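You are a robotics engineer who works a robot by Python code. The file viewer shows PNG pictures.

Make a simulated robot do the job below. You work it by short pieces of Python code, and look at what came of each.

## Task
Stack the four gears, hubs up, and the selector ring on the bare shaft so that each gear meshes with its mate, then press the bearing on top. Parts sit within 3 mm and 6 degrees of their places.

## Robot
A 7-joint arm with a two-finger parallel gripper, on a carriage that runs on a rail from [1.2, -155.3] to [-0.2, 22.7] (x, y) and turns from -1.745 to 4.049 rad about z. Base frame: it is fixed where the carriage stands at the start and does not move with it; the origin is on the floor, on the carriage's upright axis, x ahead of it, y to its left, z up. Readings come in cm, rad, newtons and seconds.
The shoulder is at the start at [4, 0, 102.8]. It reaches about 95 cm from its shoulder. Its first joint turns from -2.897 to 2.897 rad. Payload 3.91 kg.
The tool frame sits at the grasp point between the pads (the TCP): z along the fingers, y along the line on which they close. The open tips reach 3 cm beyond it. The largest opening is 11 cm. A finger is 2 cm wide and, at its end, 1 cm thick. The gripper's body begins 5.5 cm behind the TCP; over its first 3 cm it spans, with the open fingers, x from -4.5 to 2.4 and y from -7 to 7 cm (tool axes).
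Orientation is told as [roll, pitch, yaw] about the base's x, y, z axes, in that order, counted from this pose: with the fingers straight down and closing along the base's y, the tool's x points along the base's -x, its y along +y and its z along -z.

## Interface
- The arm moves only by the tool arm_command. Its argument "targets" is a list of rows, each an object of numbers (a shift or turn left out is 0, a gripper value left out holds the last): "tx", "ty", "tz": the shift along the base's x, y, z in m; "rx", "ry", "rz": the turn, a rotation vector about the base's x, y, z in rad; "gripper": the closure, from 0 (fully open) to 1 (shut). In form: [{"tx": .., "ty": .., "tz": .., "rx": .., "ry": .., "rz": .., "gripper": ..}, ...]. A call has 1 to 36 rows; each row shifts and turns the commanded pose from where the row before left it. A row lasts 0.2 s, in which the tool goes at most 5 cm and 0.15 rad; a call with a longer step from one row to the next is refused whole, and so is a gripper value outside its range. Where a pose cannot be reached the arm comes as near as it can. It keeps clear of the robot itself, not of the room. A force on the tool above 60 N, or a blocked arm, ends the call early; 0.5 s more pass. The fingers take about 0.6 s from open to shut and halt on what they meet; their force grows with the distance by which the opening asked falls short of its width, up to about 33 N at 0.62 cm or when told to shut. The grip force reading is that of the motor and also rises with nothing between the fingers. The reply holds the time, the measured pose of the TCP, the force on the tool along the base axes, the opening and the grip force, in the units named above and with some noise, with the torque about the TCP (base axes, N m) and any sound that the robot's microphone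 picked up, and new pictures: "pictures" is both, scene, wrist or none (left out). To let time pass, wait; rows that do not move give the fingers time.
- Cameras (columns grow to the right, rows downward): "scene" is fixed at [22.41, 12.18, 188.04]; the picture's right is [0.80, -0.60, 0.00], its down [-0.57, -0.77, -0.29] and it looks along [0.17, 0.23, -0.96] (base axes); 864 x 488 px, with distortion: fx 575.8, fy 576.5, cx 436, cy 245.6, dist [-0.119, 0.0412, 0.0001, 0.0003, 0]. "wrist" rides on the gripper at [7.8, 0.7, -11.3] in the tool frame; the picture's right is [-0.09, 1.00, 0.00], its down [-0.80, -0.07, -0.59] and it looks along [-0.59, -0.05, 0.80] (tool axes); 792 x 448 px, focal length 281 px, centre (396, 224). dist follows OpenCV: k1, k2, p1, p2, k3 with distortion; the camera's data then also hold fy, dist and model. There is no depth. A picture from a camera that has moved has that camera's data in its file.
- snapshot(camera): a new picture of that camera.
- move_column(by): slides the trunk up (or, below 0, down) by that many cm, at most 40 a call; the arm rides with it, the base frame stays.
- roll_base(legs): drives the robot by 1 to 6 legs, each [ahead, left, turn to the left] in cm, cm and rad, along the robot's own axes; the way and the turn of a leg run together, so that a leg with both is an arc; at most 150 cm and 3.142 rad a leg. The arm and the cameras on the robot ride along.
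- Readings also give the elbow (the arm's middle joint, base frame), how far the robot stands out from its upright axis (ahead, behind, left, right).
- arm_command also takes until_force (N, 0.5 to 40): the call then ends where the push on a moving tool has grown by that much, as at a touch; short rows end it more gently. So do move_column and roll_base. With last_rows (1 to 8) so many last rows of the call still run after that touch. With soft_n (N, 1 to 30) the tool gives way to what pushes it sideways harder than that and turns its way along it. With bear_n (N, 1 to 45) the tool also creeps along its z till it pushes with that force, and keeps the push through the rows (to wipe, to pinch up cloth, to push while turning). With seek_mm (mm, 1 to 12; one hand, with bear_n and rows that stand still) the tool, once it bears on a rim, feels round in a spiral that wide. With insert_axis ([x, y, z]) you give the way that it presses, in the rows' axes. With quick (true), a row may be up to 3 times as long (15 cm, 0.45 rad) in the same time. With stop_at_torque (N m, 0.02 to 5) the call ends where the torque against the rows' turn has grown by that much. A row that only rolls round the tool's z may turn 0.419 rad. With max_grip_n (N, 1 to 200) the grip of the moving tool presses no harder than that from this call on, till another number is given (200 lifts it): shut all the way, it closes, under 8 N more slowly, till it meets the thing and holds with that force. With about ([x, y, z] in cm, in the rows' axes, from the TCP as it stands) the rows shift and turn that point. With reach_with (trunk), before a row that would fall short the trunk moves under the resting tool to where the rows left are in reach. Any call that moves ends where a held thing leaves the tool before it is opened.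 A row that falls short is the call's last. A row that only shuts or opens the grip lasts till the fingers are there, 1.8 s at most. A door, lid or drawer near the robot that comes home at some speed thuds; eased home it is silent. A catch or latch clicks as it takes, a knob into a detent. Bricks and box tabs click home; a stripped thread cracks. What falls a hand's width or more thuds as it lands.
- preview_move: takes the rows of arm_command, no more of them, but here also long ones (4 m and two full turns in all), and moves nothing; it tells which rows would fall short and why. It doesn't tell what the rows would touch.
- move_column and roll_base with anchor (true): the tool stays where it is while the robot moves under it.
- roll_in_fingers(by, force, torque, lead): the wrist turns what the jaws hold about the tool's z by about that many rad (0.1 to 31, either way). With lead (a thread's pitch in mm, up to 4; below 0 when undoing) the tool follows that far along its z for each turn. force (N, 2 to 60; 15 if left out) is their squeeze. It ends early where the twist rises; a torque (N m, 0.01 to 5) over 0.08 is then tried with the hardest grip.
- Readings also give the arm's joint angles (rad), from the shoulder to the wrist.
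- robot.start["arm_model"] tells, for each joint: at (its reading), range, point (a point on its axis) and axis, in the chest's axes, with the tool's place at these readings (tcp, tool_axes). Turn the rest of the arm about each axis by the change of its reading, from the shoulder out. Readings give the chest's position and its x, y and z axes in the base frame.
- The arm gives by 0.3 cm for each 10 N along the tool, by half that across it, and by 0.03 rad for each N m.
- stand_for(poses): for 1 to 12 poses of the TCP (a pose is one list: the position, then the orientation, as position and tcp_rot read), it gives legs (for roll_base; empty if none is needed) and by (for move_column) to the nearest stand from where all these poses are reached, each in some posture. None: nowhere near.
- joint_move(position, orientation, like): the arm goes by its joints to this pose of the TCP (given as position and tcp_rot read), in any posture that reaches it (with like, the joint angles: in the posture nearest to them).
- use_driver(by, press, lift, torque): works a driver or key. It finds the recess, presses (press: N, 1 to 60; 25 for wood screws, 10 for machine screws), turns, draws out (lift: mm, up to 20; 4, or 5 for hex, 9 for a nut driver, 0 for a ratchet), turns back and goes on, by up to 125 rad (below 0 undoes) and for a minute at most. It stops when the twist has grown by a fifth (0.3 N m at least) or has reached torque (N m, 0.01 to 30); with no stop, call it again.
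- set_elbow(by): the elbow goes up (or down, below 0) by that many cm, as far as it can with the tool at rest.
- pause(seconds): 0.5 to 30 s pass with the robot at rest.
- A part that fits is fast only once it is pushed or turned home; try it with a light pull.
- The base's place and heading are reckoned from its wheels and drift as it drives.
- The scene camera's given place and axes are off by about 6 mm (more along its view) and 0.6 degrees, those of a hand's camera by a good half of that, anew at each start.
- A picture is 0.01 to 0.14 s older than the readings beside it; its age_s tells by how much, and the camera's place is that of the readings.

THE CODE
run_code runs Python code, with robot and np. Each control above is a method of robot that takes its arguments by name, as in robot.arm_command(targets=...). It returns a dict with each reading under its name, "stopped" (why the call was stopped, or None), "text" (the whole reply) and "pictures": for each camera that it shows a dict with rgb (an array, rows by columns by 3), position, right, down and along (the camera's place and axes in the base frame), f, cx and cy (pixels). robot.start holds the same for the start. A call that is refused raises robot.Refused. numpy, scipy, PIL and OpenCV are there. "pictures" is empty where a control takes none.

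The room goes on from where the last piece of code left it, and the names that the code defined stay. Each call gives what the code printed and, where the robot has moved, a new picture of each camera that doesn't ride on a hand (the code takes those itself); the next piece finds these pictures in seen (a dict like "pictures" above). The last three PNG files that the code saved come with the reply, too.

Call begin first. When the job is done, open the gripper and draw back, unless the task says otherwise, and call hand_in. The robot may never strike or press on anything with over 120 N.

Request:
begin()

```text
The code runs in /workdir/runs/start0.
t: 0.0
position: [46.34, -4.73, 120.93]
tcp_rot: [0.0, 0.0, 0.0]
force: [-0.1, 0.8, -0.7]
ft_torque: [0.01, 0.0, 0.01]
opening: 11.0
grip_force: 0.1
joint angles: [-0.264, 0.073, -0.403, 1.58, 0.03, 1.494, -0.141]
elbow: [10.54, 0.13, 140.24]
trunk travel left (down, up): [-47.3, 11.7]
robot x, y, heading: [0.23, 0.49, 0.002]
stands out: [50.8, 20.9, 43.8, 176.3]
chest position: [-0.02, 0.08, 102.83]
chest axes: [[1.0, 0.0, 0.0], [0.0, 1.0, 0.0], [0.0, 0.0, 1.0]]
at 0 s; pictures: scene
```

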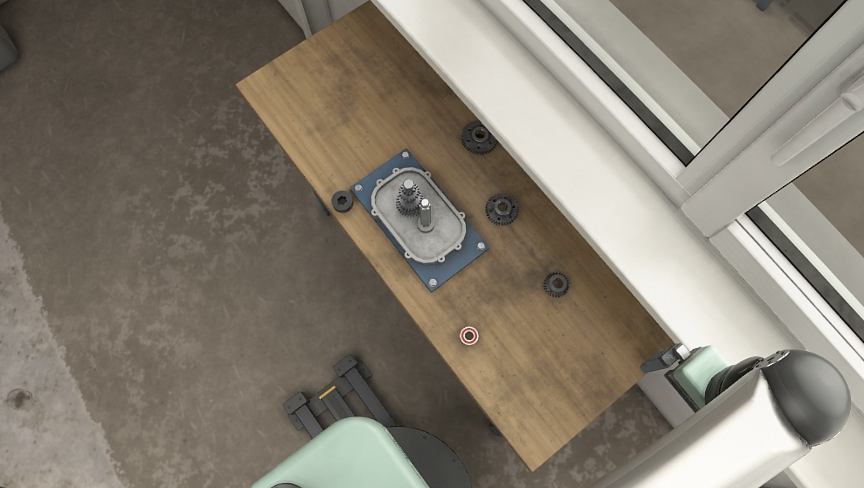

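```python
import json, os
from PIL import Image
s=robot.start
for k,v in s.items():
    if k!='pictures': print(k, v)
for k,p in s['pictures'].items():
    print(k, {a:b for a,b in p.items() if a!='rgb'})
im=Image.fromarray(s['pictures']['scene']['rgb'])
im.crop((300,90,620,370)).resize((1280,1120),Image.LANCZOS).save('a.png')
r=robot.snapshot(camera='wrist')
print(r.keys())
p=r['pictures']['wrist']
print({a:b for a,b in p.items() if a!='rgb'})
Image.fromarray(p['rgb']).save('w.png')
```

```text
stopped None
text t: 0.0
position: [46.34, -4.73, 120.93]
tcp_rot: [0.0, 0.0, 0.0]
force: [-0.1, 0.8, -0.7]
ft_torque: [0.01, 0.0, 0.01]
opening: 11.0
grip_force: 0.1
joint angles: [-0.264, 0.073, -0.403, 1.58, 0.03, 1.494, -0.141]
elbow: [10.54, 0.13, 140.24]
trunk travel left (down, up): [-47.3, 11.7]
robot x, y, heading: [0.23, 0.49, 0.002]
stands out: [50.8, 20.9, 43.8, 176.3]
chest position: [-0.02, 0.08, 102.83]
chest axes: [[1.0, 0.0, 0.0], [0.0, 1.0, 0.0], [0.0, 0.0, 1.0]]
t 0.0
position [46.34, -4.73, 120.93]
tcp_rot [0.0, 0.0, 0.0]
force [-0.1, 0.8, -0.7]
ft_torque [0.01, 0.0, 0.01]
opening 11.0
grip_force 0.1
joint angles [-0.264, 0.073, -0.403, 1.58, 0.03, 1.494, -0.141]
elbow [10.54, 0.13, 140.24]
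trunk travel left (down, up) [-47.3, 11.7]
robot x, y, heading [0.23, 0.49, 0.002]
stands out [50.8, 20.9, 43.8, 176.3]
chest position [-0.02, 0.08, 102.83]
chest axes [[1.0, 0.0, 0.0], [0.0, 1.0, 0.0], [0.0, 0.0, 1.0]]
arm_model {'at': [-0.2632, 0.07383, -0.40265, 1.57935, 0.02897, 1.49435, -0.14067], 'range': [[-2.86234, 2.86234], [-1.46608, 2.05949], [-2.56563, 2.56563], [0.03491, 2.56563], [-2.86234, 2.86234], [-2.00713, 2.00713], [-3.00197, 3.00197]], 'point': [[4.0, 0.0, -16.0], [4.0, 0.0, 0.0], [4.81, 0.22, 11.37], [10.44, 0.2, 37.64], [22.11, -1.34, 40.53], [46.28, -4.76, 38.66], [46.28, -4.76, 31.66]], 'axis': [[0.0, 0.0, -1.0], [-0.2602, 0.9656, 0.0], [0.0712, 0.0192, 0.9973], [0.1379, 0.99, -0.0289], [0.9872, -0.1397, -0.0763], [0.1401, 0.9901, 0.0], [0.0, 0.0, -1.0]], 'slides': [False, False, False, False, False, False, False], 'tcp': [46.28, -4.76, 18.16], 'tool_axes': [[-1.0, 0.0, 0.0], [0.0, 1.0, 0.0], [0.0, 0.0, -1.0]]}
scene {'position': array([ 22.41,  12.18, 188.04]), 'right': array([ 0.8022, -0.5971,  0.    ]), 'down': array([-0.5717, -0.7681, -0.2884]), 'along': array([ 0.1722,  0.2314, -0.9575]), 'f': 575.8, 'cx': 436.0, 'cy': 245.6, 'fy': 576.5, 'dist': array([-1.19e-01,  4.12e-02,  1.00e-04,  3.00e-04,  0.00e+00]), 'model': 'radial', 'age_s': 0.115}
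wrist {'position': array([ 38.5 ,  -4.15, 132.37]), 'right': array([8.91e-02, 9.96e-01, 9.00e-04]), 'down': array([ 0.8009, -0.0722,  0.5945]), 'along': array([ 0.5922, -0.0522, -0.8041]), 'f': 281.0, 'cx': 396.0, 'cy': 224.0, 'age_s': 0.037}
dict_keys(['stopped', 'text', 'taken', 'pictures'])
{'position': array([ 38.5 ,  -4.15, 132.37]), 'right': array([8.91e-02, 9.96e-01, 9.00e-04]), 'down': array([ 0.8009, -0.0722,  0.5945]), 'along': array([ 0.5922, -0.0522, -0.8041]), 'f': 281.0, 'cx': 396.0, 'cy': 224.0, 'age_s': 0.037}
at 0 s; pictures: a.png, w.png
```

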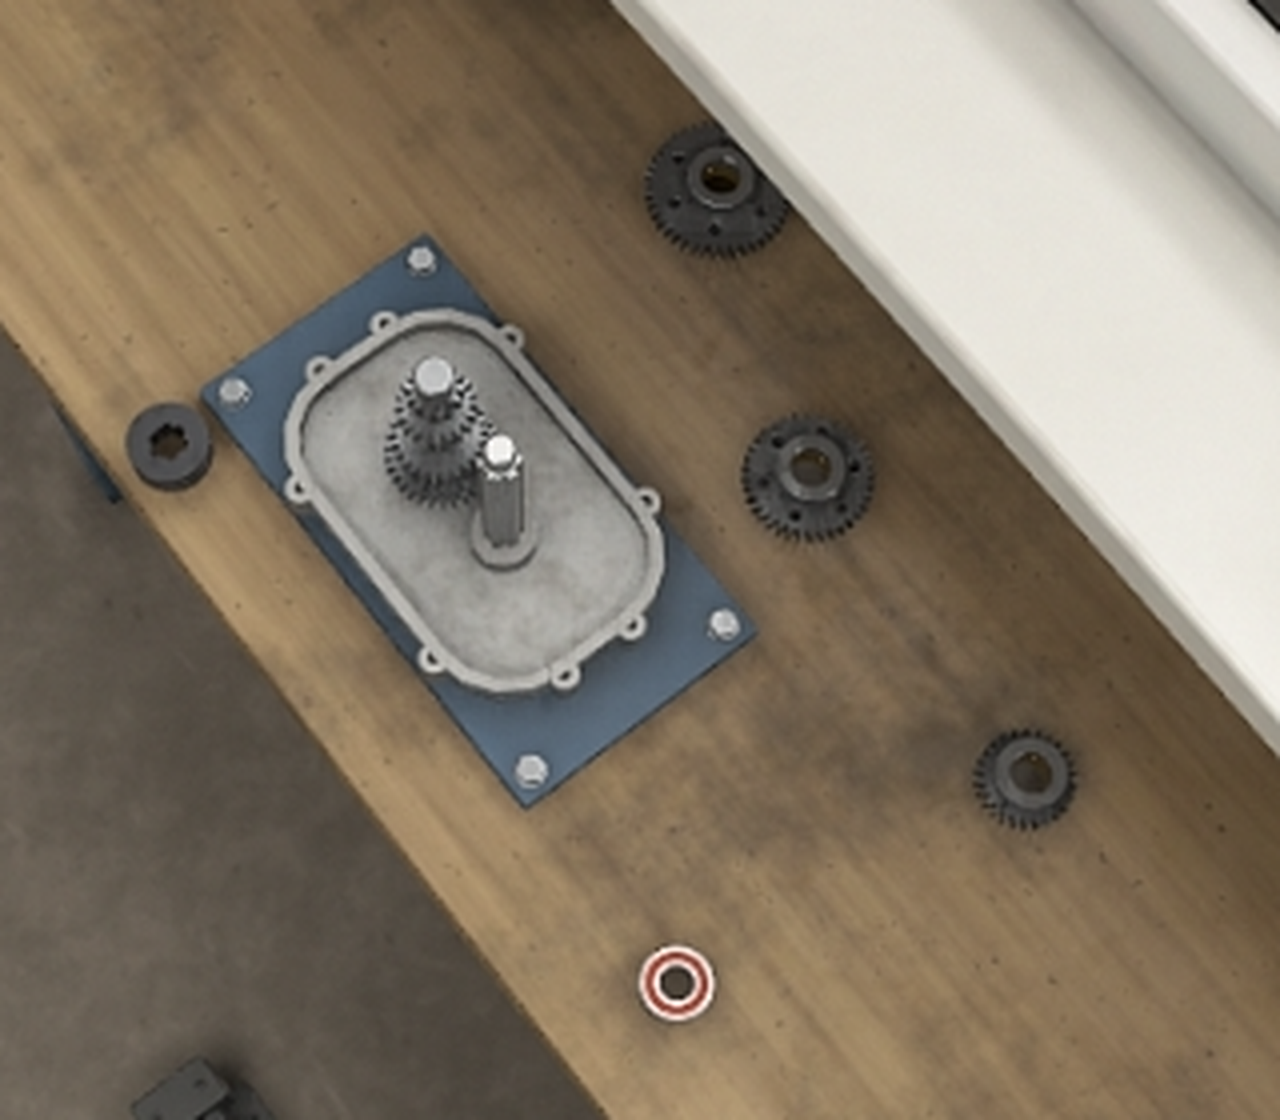

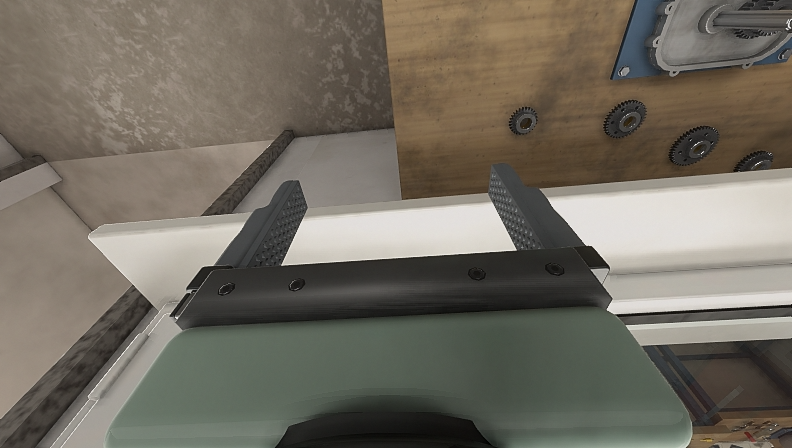

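```python
import cv2
from scipy.spatial.transform import Rotation as Rot
def ray(p,u,v):
    if 'dist' in p and p.get('dist') is not None:
        K=np.array([[p['f'],0,p['cx']],[0,p.get('fy',p['f']),p['cy']],[0,0,1]])
        x,y=cv2.undistortPoints(np.array([[[u,v]]],float),K,np.array(p['dist'],float))[0,0]
    else:
        x=(u-p['cx'])/p['f']; y=(v-p['cy'])/p['f']
    d=np.array(p['along'])+x*np.array(p['right'])+y*np.array(p['down'])
    return np.array(p['position'],float), d/np.linalg.norm(d)
def onz(p,u,v,z):
    o,d=ray(p,u,v); return o+d*(z-o[2])/d[2]
def proj(p,X):
    X=np.atleast_2d(np.array(X,float))-np.array(p['position'])
    x=X@np.array(p['right']);y=X@np.array(p['down']);z=X@np.array(p['along'])
    x=x/z;y=y/z
    if 'dist' in p and p.get('dist') is not None:
        k1,k2,p1,p2,k3=p['dist'];r2=x*x+y*y
        f=1+k1*r2+k2*r2**2+k3*r2**3
        x,y=x*f+2*p1*x*y+p2*(r2+2*x*x), y*f+p1*(r2+2*y*y)+2*p2*x*y
    return np.stack([p['cx']+p['f']*x,p['cy']+p.get('fy',p['f'])*y],1)
def tri(obs):
    A=np.zeros((3,3));b=np.zeros(3)
    for p,u,v in obs:
        o,d=ray(p,u,v);M=np.eye(3)-np.outer(d,d);A+=M;b+=M@o
    X=np.linalg.solve(A,b)
    res=[float(np.linalg.norm(np.cross(X-ray(p,u,v)[0],ray(p,u,v)[1]))) for p,u,v in obs]
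    return X.round(2),np.round(res,2)
S0=s['pictures']['scene'];W0=p
for n,a,b in [('g small',(557,283),(525,121)),('g2',(502.5,206.5),(626,121)),('g3',(480,134),(698,148)),('bolt',(480.7,245.7),(625,72)),('plate corner',(489,248),(611,80))]:
    print(n,tri([(S0,*a),(W0,*b)]))
Image.fromarray(W0['rgb']).crop((480,0,792,200)).resize((1248,800),Image.LANCZOS).save('w.png')
```

```text
g small (array([56.27, 18.33, 79.16]), array([0.08, 0.08]))
g2 (array([57.84, 37.13, 78.96]), array([0.08, 0.08]))
g3 (array([64.02, 52.4 , 79.82]), array([0.17, 0.17]))
bolt (array([49.11, 33.1 , 79.82]), array([0.2, 0.2]))
plate corner (array([50.39, 31.94, 78.76]), array([0.2, 0.2]))
at 0 s; pictures: w.png
```

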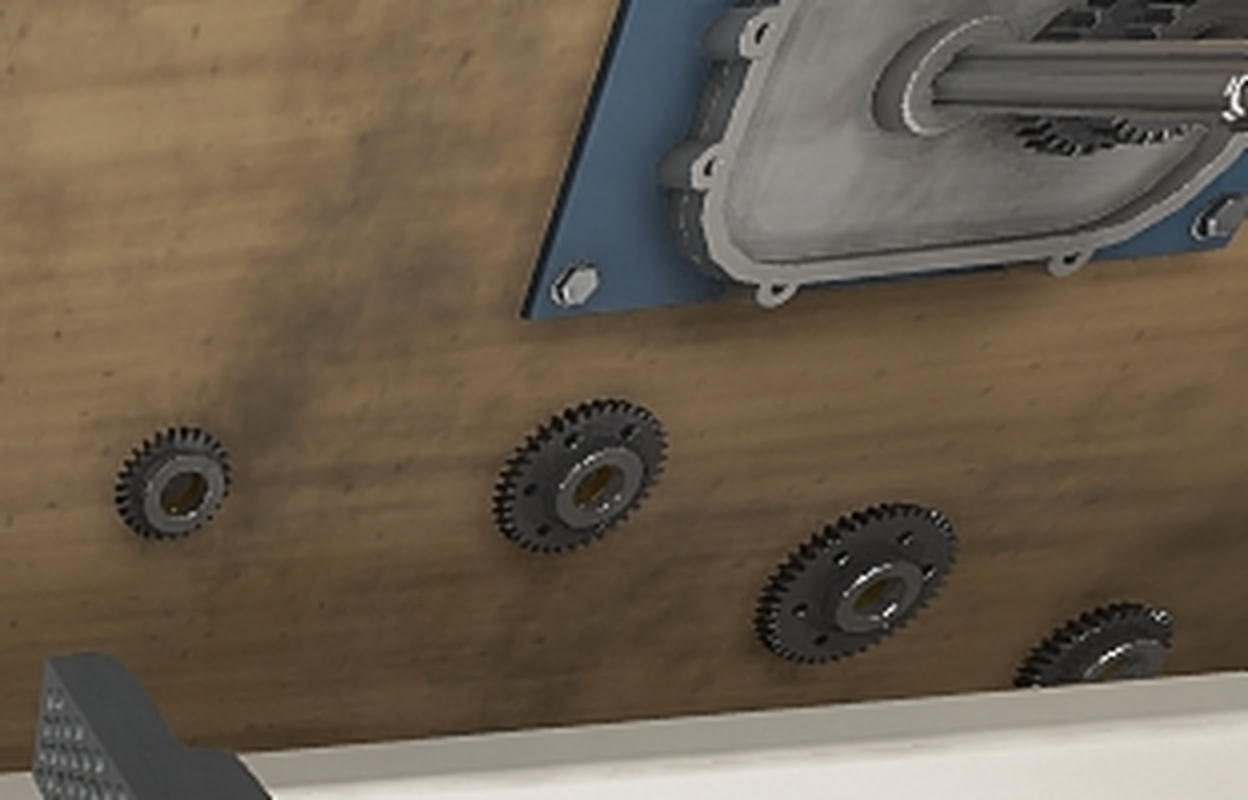

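```python
def plane(p,a,b):
    o,d1=ray(p,*a);_,d2=ray(p,*b);n=np.cross(d1,d2);n/=np.linalg.norm(n);return n,n@o
n,c=plane(S0,(372,0),(678,340))
for uv in [(104,226),(400,200),(600,182),(790,166),(600,190),(790,173)]:
    o,d=ray(W0,*uv);t=(c-n@o)/(n@d);print(uv,(o+t*d).round(1))
for nm,uv in dict(c1=(236,85),c2=(533,471),c3=(371,2),ring=(342,200),bear=(469,336),shaftbase=(425.5,224),plate1=(351,187),plate2=(406,149),plate3=(489,248),plate4=(432,292)).items():
    print(nm,onz(S0,*uv,77.5).round(1))
print(onz(W0,757,164,79))
Image.fromarray(S0['rgb']).resize((1728,976),Image.LANCZOS).save('a.png')
Image.fromarray(W0['rgb']).resize((1584,896),Image.LANCZOS).save('w.png')
```

```text
(104, 226) [ 64.1 -59.3  91.7]
(400, 200) [61.5 -5.5 94.9]
(600, 182) [60.3 23.5 96.2]
(790, 166) [59.  46.2 98.1]
(600, 190) [ 58.   19.6 101.8]
(790, 173) [ 57.3  40.4 102.5]
c1 [28.7 95.9 77.5]
c2 [30.9 -6.2 77.5]
c3 [65.8 96.1 77.5]
ring [32.6 58.3 77.5]
bear [36.6 20.6 77.5]
shaftbase [43.3 43.8 77.5]
plate1 [35.7 59.6 77.5]
plate2 [49.9 59.8 77.5]
plate3 [50.5 32.1 77.5]
plate4 [36.  31.8 77.5]
[69.24359404 67.17820683 79.        ]
at 0 s; pictures: a.png, w.png
```

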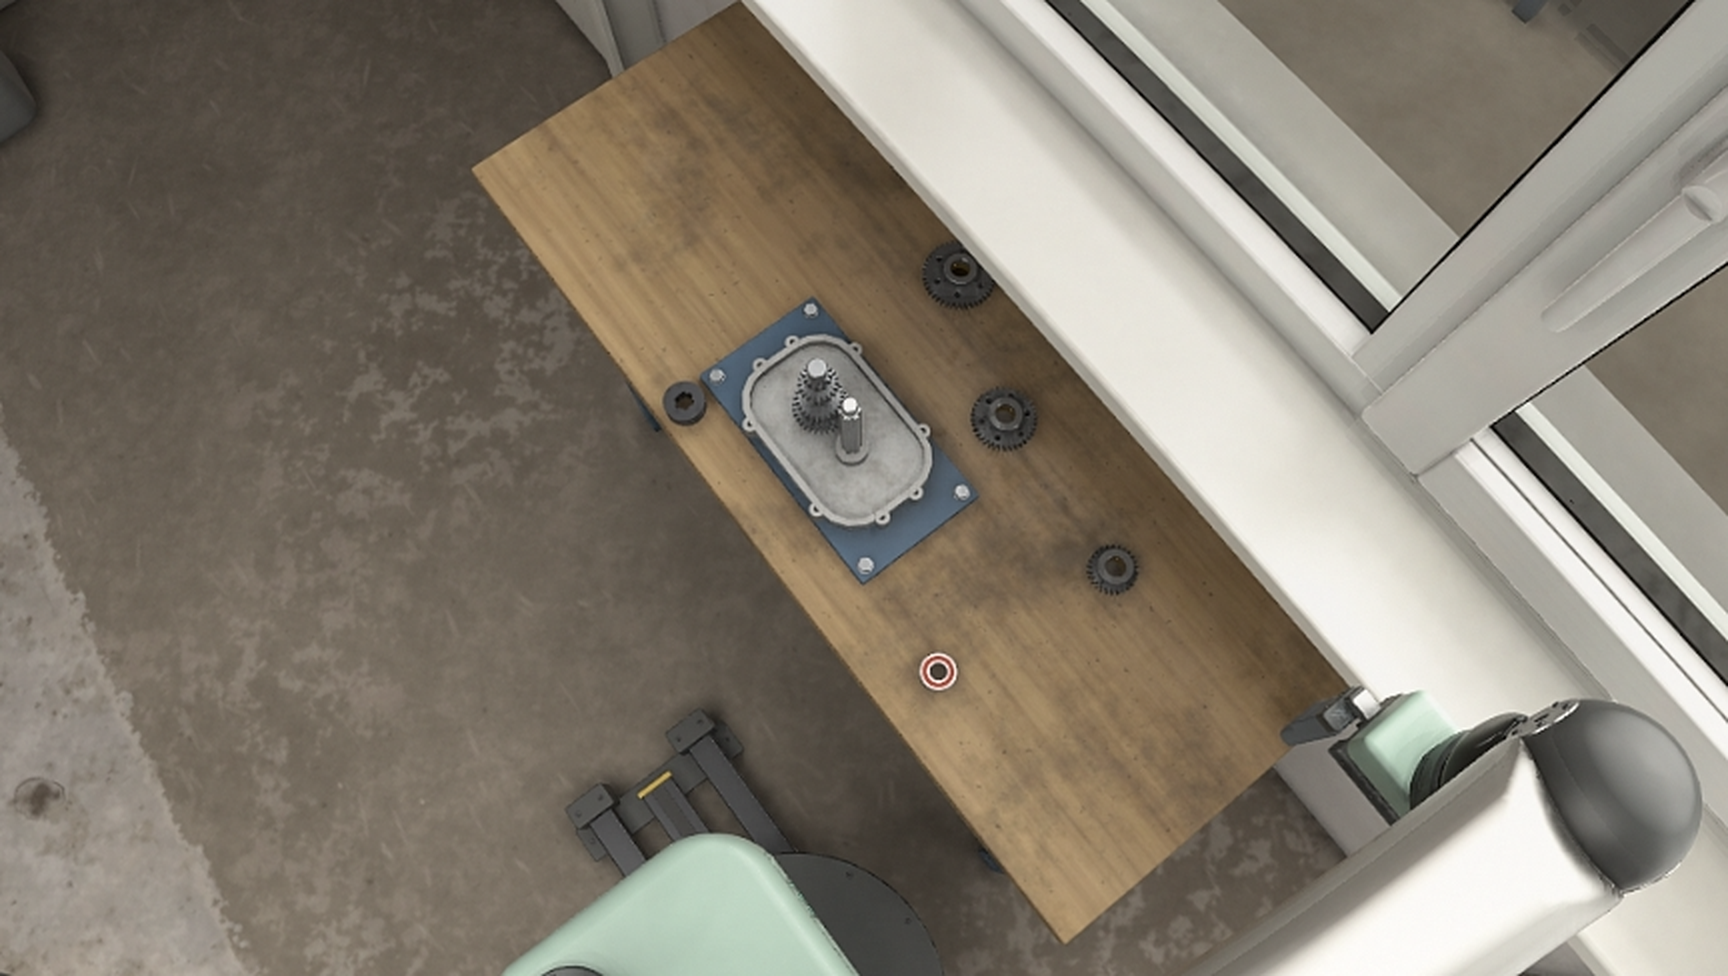

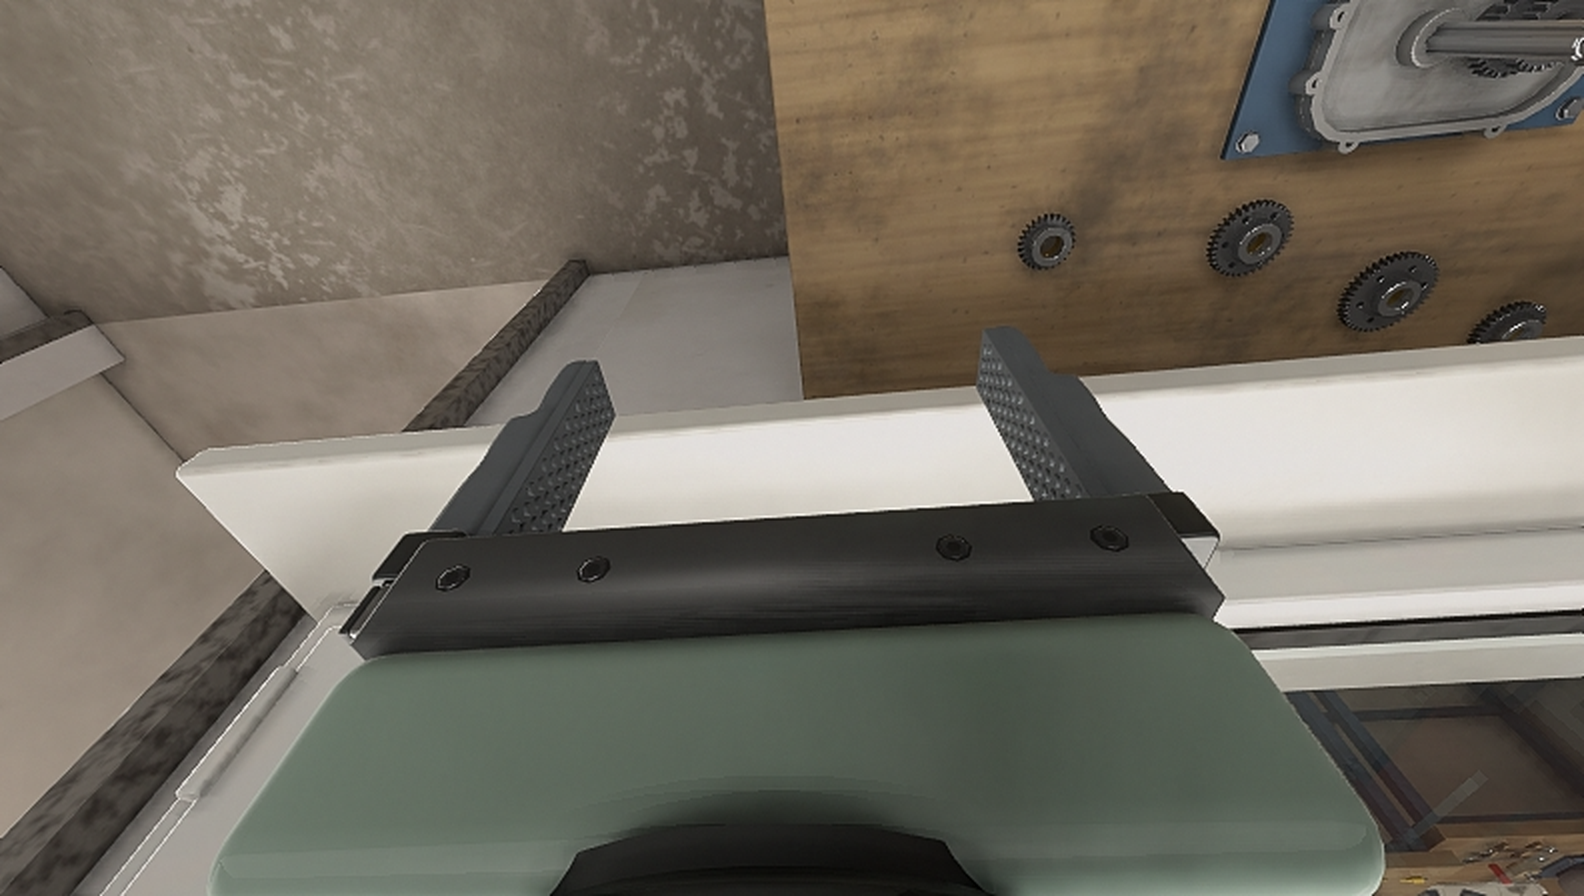

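```python
R0=np.diag([-1.,1.,-1.])
last={'r':robot.start}
def rotm(rpy): return Rot.from_euler('xyz',rpy).as_matrix()
def cur():
    r=last['r'];return np.array(r['position'],float),np.array(r['tcp_rot'],float)
def brief(r):
    print('t',r.get('t'),'pos',r.get('position'),'rot',r.get('tcp_rot'),'F',r.get('force'),'T',r.get('ft_torque'),'open',r.get('opening'),'gf',r.get('grip_force'),'stop',r.get('stopped'))
def cmd(rows,quiet=False,**kw):
    r=robot.arm_command(targets=rows,**kw);last['r']=r
    if not quiet: brief(r)
    return r
def mkrows(dp,dr,step=3.0,rstep=0.12,n=None,g=None):
    dp=np.array(dp,float);dr=np.array(dr,float)
    if n is None: n=int(max(1,np.ceil(np.linalg.norm(dp)/step),np.ceil(np.linalg.norm(dr)/rstep)))
    row=dict(tx=dp[0]/100/n,ty=dp[1]/100/n,tz=dp[2]/100/n,rx=dr[0]/n,ry=dr[1]/n,rz=dr[2]/n)
    row={k:float(v) for k,v in row.items()}
    if g is not None: row['gripper']=float(g)
    return [dict(row) for _ in range(n)]
def delta(pos,rpy):
    p0,r0=cur()
    dp=np.array(pos,float)-p0
    dr=np.zeros(3) if rpy is None else Rot.from_matrix(rotm(rpy)@rotm(r0).T).as_rotvec()
    return dp,dr
def goto(pos,rpy=None,step=3.0,rstep=0.12,g=None,**kw):
    dp,dr=delta(pos,rpy)
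    rows=mkrows(dp,dr,step,rstep,g=g)
    while rows:
        r=cmd(rows[:36],**kw);rows=rows[36:]
        if r['stopped']: break
    return r
shots={}
def snap(name,cam='wrist',save=True,scale=2):
    p=robot.snapshot(camera=cam)['pictures'][cam];shots[name]=p
    p['tcp']=cur()
    if save:
        im=Image.fromarray(p['rgb']);im.resize((im.width*scale,im.height*scale),Image.LANCZOS).save(name+'.png')
    return p
shots['W0']=W0;shots['S0']=S0
r=goto([30,-4.7,121],[0,0,0]);print(r['text'])
snap('w1')
r=goto([46,12,130],[0,0,0])
snap('w2')
```

```text
t 1.7 pos [29.89, -4.64, 120.89] rot [0.0, -0.002, 0.0] F [0.6, -0.1, 0.0] T [0.02, 0.0, -0.03] open 11.0 gf 0.0 stop None
t: 1.7
position: [29.89, -4.64, 120.89]
tcp_rot: [0.0, -0.002, 0.0]
force: [0.6, -0.1, 0.0]
ft_torque: [0.02, 0.0, -0.03]
opening: 11.0
grip_force: 0.0
joint angles: [-0.264, -0.384, -0.298, 1.988, -0.112, 1.52, -0.009]
elbow: [-5.88, -3.72, 139.53]
joints allow a turn about the tool's z of: [3.316, -4.014]
trunk travel left (down, up): [-47.3, 11.7]
robot x, y, heading: [0.23, 0.49, 0.002]
stands out: [34.5, 20.9, 43.8, 176.3]
chest position: [0.01, 0.09, 102.83]
chest axes: [[1.0, 0.0, -0.0003], [0.0, 1.0, -0.0001], [0.0003, 0.0001, 1.0]]
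t 4.0 pos [46.21, 11.82, 130.18] rot [0.0, 0.002, 0.0] F [-0.9, -0.4, 0.1] T [0.01, -0.02, 0.01] open 11.0 gf 0.1 stop None
at 4 s; pictures: scene, w1.png, w2.png
```

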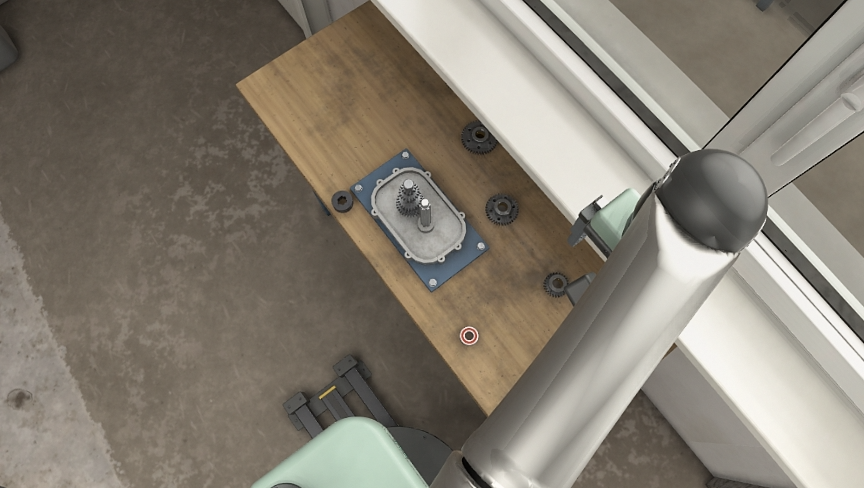

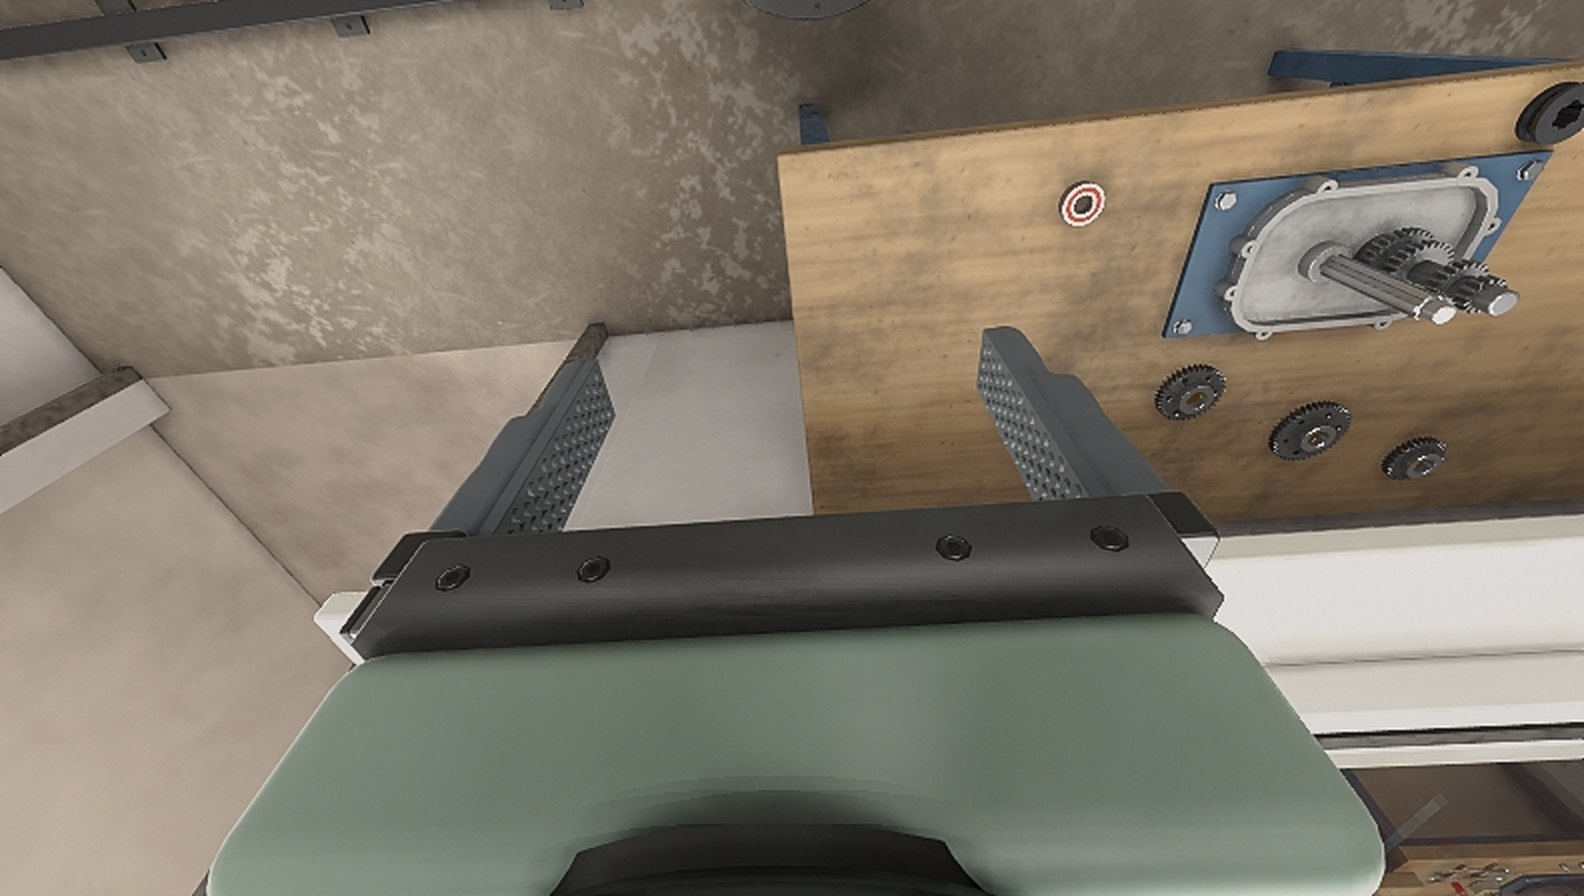

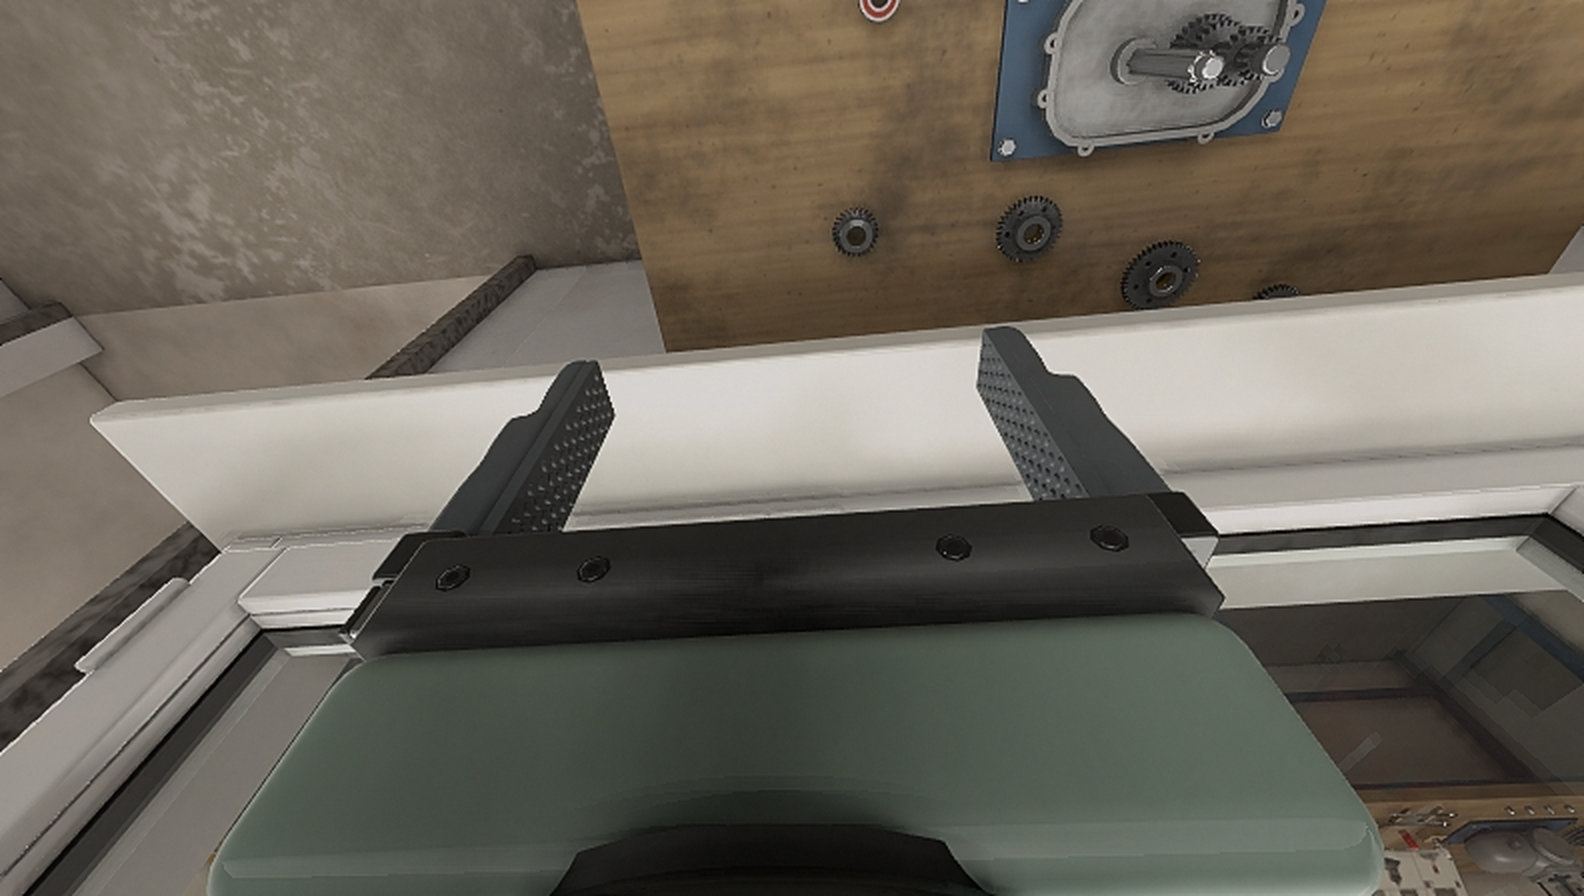

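```python
w1,w2=shots['w1'],shots['w2']
h=lambda p,u,v:(p,u/2-0.25,v/2-0.25)
print('sill top corner',tri([h(W0,178,470),h(w1,315,619),h(w2,91,417)]))
print('sill bottom corner',tri([h(W0,203,451),h(w1,332,594),h(w2,116,402)]))
# lower edge
n,c=plane(W0,(400,201),(791,168))
for uv in [(1230,534),(1580,514)]:
    o,d=ray(*h(w1,*uv));t=(c-n@o)/(n@d);print('low edge',(o+t*d).round(1))
n,c=plane(W0,(400,208),(791,176))
for uv in [(1230,561),(1580,541)]:
    o,d=ray(*h(w1,*uv));t=(c-n@o)/(n@d);print('top edge',(o+t*d).round(1))
print('shaft top',tri([h(w1,1441,315),h(w2,1211,67),(S0,425.3,202.2)]))
print('shaft2 top',tri([h(w1,1504,302),h(w2,1275,59),(S0,408.5,184.2)]))
print('g2',tri([h(w1,1197,398),h(w2,1035,233),h(W0,1261,242),(S0,502.7,206.3)]))
print('g3',tri([h(w1,1318,437),h(w2,1167,279),h(W0,1398,297),(S0,480,134)]))
print('g4',onz(*h(w1,1421,463),79.5))
print('bear',tri([h(w1,1084,204),(S0,469,335.7)]))
print('ring',tri([h(w1,1572,117),(S0,342,200)]))
print('table corner',tri([h(w1,778,155),(S0,533,471.5)]))
```

```text
sill top corner (array([ 58.59, -47.72, 102.68]), array([0.13, 0.09, 0.07]))
sill bottom corner (array([ 58.75, -48.29, 100.04]), array([0.05, 0.08, 0.04]))
low edge [58.6 28.9 99.4]
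low edge [ 57.9  54.6 100.2]
top edge [ 57.2  26.  103.4]
top edge [ 56.8  50.  103.7]
shaft top (array([43.05, 42.34, 92.86]), array([0.37, 0.43, 0.47]))
shaft2 top (array([42.91, 47.3 , 92.01]), array([0.32, 0.43, 0.44]))
g2 (array([57.33, 36.33, 80.85]), array([0.2 , 0.39, 0.1 , 0.39]))
g3 (array([63.8 , 51.72, 80.61]), array([0.33, 0.39, 0.06, 0.47]))
g4 [70.18442141 67.12034185 79.5       ]
bear (array([36.48, 20.35, 80.13]), array([0.23, 0.23]))
ring (array([32.7 , 56.73, 81.21]), array([0.45, 0.45]))
table corner (array([30.71, -6.02, 78.88]), array([0.03, 0.03]))
at 4 s; pictures: none, as the robot has not moved
```

```python
r=goto([38,12,122],[0,0,0])
r=robot.roll_base(legs=[[0,20,0]]);last['r']=r;print(r['text'])
r=goto([38,44,112],[0,0,0]);print(r['text'])
snap('w3')
```

```text
t 5.3 pos [37.83, 12.09, 122.03] rot [0.0, -0.002, 0.0] F [-0.4, 0.3, 0.5] T [0.01, -0.01, 0.02] open 11.0 gf 0.1 stop None
t: 7.1
position: [37.57, 31.95, 122.01]
tcp_rot: [0.0, 0.0, 0.002]
force: [0.3, 0.3, -0.3]
ft_torque: [0.0, -0.02, 0.02]
opening: 11.0
grip_force: 0.0
joint angles: [-0.419, -0.106, -0.068, 1.74, -0.007, 1.508, 0.351]
elbow: [3.81, 19.35, 140.95]
trunk travel left (down, up): [-47.3, 11.7]
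robot x, y, heading: [-0.31, 19.78, 0.001]
stands out: [42.8, 20.9, 27.4, 196.1]
chest position: [-0.15, 19.82, 102.88]
chest axes: [[1.0, 0.0018, 0.0], [-0.0018, 1.0, -0.0001], [0.0, 0.0001, 1.0]]
t 9.3 pos [38.09, 43.98, 112.02] rot [0.0, 0.0, 0.002] F [1.0, -1.1, 0.0] T [-0.02, -0.01, 0.02] open 11.0 gf 0.0 stop None
t: 9.3
position: [38.09, 43.98, 112.02]
tcp_rot: [0.0, 0.0, 0.002]
force: [1.0, -1.1, 0.0]
ft_torque: [-0.02, -0.01, 0.02]
opening: 11.0
grip_force: 0.0
joint angles: [-0.536, 0.077, 0.08, 1.82, -0.007, 1.244, 0.618]
elbow: [9.39, 23.61, 140.34]
joints allow a turn about the tool's z of: [2.269, -3.665]
trunk travel left (down, up): [-47.3, 11.7]
robot x, y, heading: [-0.26, 19.75, 0.004]
stands out: [43.8, 20.9, 31.1, 196.2]
chest position: [-0.22, 19.96, 102.76]
chest axes: [[1.0, 0.0018, -0.0001], [-0.0018, 1.0, 0.0], [0.0001, 0.0, 1.0]]
at 9 s; pictures: scene, w3.png
```

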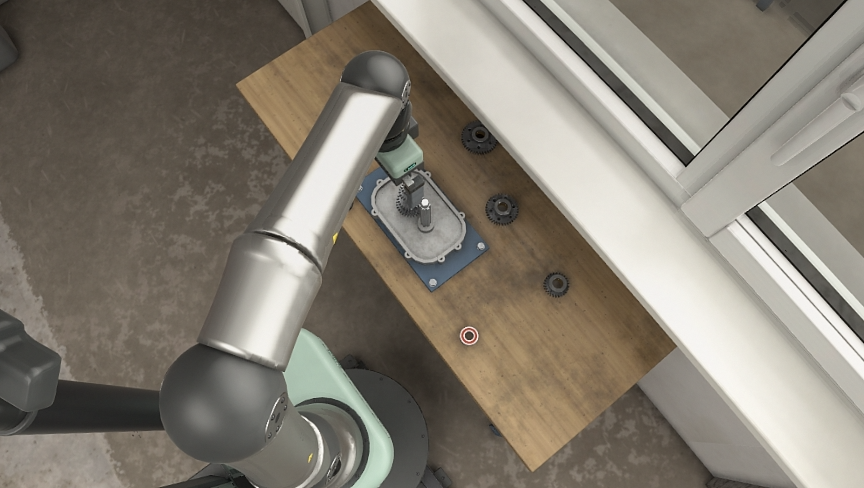

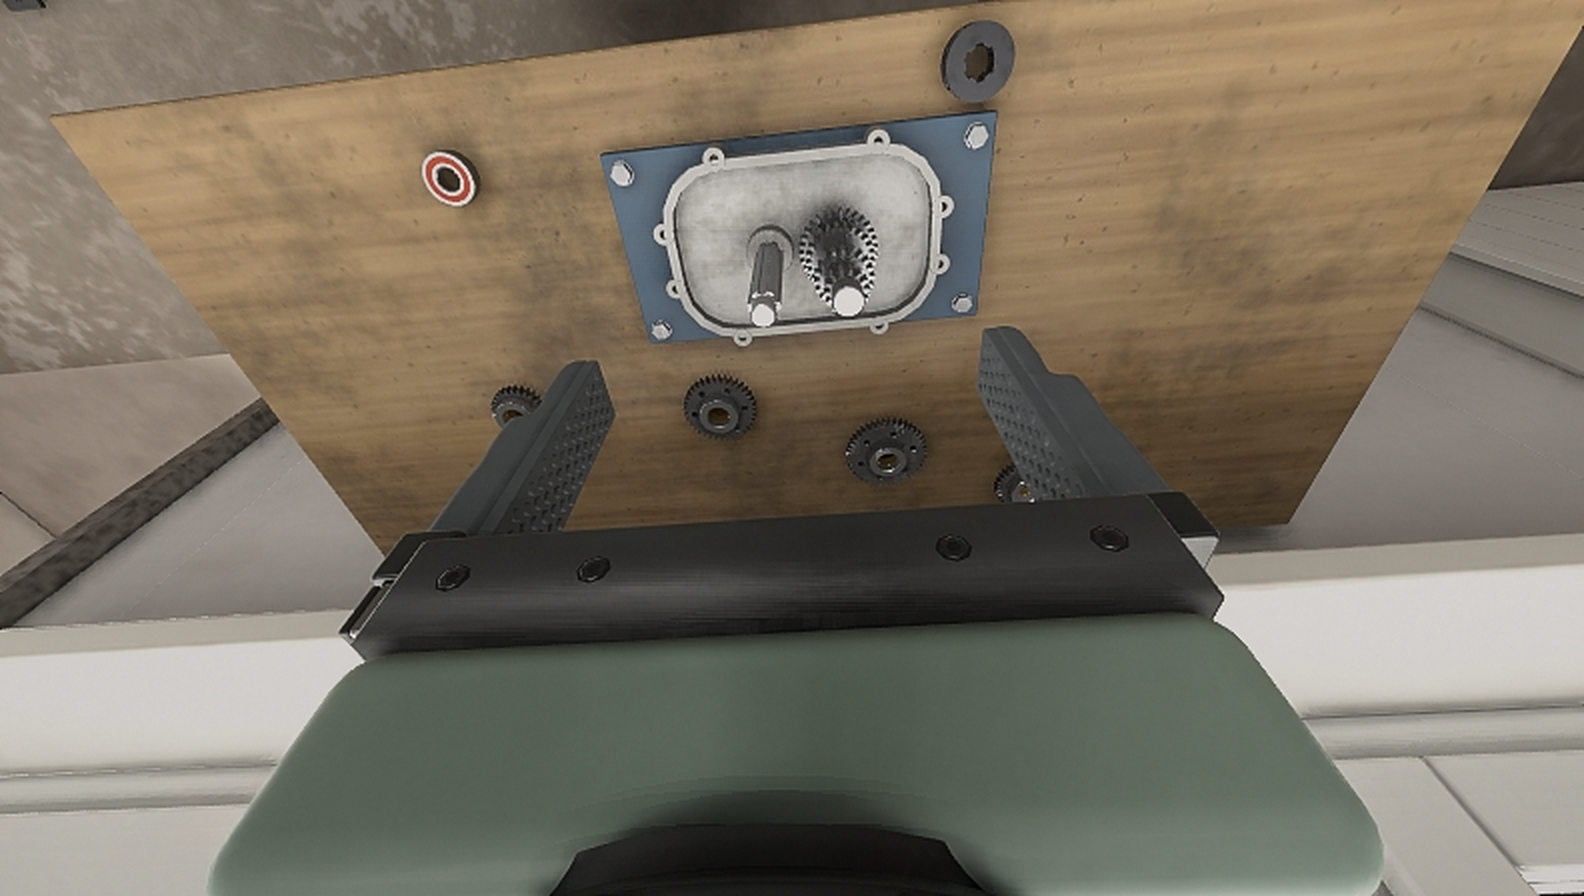

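```python
import time
AM=robot.start['arm_model'];AT=np.array(AM['at']);RG=np.array(AM['range'])
def fk(q,chest=None):
    if chest is None: chest=np.array(last['r']['chest position'])
    R=np.eye(3);t=np.zeros(3);pts=[];axs=[]
    for i in range(7):
        p=R@np.array(AM['point'][i])+t;a=R@np.array(AM['axis'][i]);a/=np.linalg.norm(a)
        pts.append(p+chest);axs.append(a)
        Q=Rot.from_rotvec(a*(q[i]-AT[i])).as_matrix()
        R=Q@R;t=Q@(t-p)+p
    return R@np.array(AM['tcp'])+t+chest, R@np.array(AM['tool_axes']).T, np.array(pts), np.array(axs)
P,Rm,pts,axs=fk(last['r']['joint angles']);print(P,Rm.round(3),pts.round(1))
def ori(az,tilt,flip):
    # az: horizontal direction in which the fingers point (deg), tilt from vertical (deg); flip: camera on upper side
    M=Rot.from_euler('z',az,degrees=True)*Rot.from_euler('y',-tilt,degrees=True)*Rot.from_euler('z',180 if flip else 0,degrees=True)
    return M.as_euler('xyz')
def prev(pos,rpy):
    dp,dr=delta(pos,rpy)
    r=robot.preview_move(targets=mkrows(dp,dr,4,0.14));print(r['text'])
prev([35,43,93],ori(0,45,False))
prev([35,36,93],ori(35,45,False))
```

```text
[ 38.18580162  44.07380663 111.91391067] [[-1.    -0.     0.001]
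 [-0.     1.     0.   ]
 [-0.001  0.    -1.   ]] [[  3.8  20.   86.8]
 [  3.8  20.  102.8]
 [  4.5  20.4 114.1]
 [  9.4  23.6 140.4]
 [ 19.3  30.6 140.3]
 [ 38.2  44.1 132.4]
 [ 38.2  44.1 125.4]]
every row is in reach
would fall short: row 6, 7, 8 (row 6: joint 4 at its end (1 is at the shoulder); short by 0.4 cm and 0.017 rad; the last pose is in reach with the trunk moved by -15.0 cm; with reach_with the robot looks for a place from which the rows are in reach)
at 9 s; pictures: scene
```

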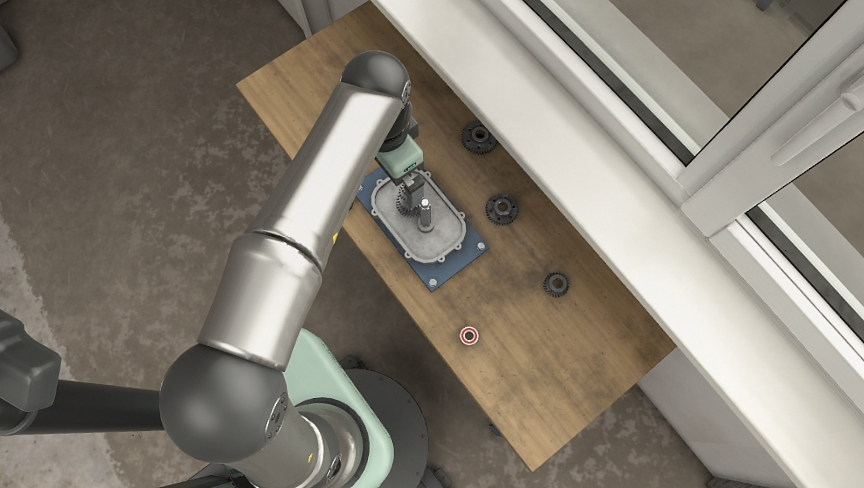

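```python
r=goto([35,44.5,100],ori(0,30,False))
snap('w4',save=False)
r=goto([35,44.5,91],ori(0,45,False));print(r['text'])
snap('w5')
def crop(name,box,scale=4,out='c.png',gamma=1.0):
    p=shots[name] if isinstance(name,str) else name
    a=p['rgb']
    if gamma!=1: a=(255*(a/255.)**gamma).astype(np.uint8)
    im=Image.fromarray(a).crop(box);im.resize((im.width*scale,im.height*scale),Image.BICUBIC).save(out)
crop('w4',(296,20,496,260),5,'c.png',0.7)
```

```text
t 10.7 pos [34.86, 44.71, 100.01] rot [-0.001, -0.522, 0.002] F [0.1, 0.9, 0.4] T [0.04, -0.02, 0.0] open 11.0 gf 0.0 stop None
t 12.0 pos [35.19, 44.39, 91.1] rot [0.002, -0.787, -0.009] F [0.3, -0.7, -0.1] T [0.02, 0.01, -0.01] open 11.0 gf 0.1 stop None
t: 12.0
position: [35.19, 44.39, 91.1]
tcp_rot: [0.002, -0.787, -0.009]
force: [0.3, -0.7, -0.1]
ft_torque: [0.02, 0.01, -0.01]
opening: 11.0
grip_force: 0.1
joint angles: [-0.778, 0.288, 0.202, 2.522, -1.805, 0.7, 2.649]
elbow: [13.65, 30.63, 138.24]
joints allow a turn about the tool's z of: [0.349, -5.76]
trunk travel left (down, up): [-47.3, 11.7]
robot x, y, heading: [-0.26, 19.75, 0.004]
stands out: [38.3, 20.9, 31.4, 196.2]
chest position: [-0.24, 19.95, 102.77]
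chest axes: [[1.0, 0.0018, 0.0001], [-0.0018, 1.0, 0.0001], [-0.0001, -0.0001, 1.0]]
at 12 s; pictures: scene, w5.png, c.png
```

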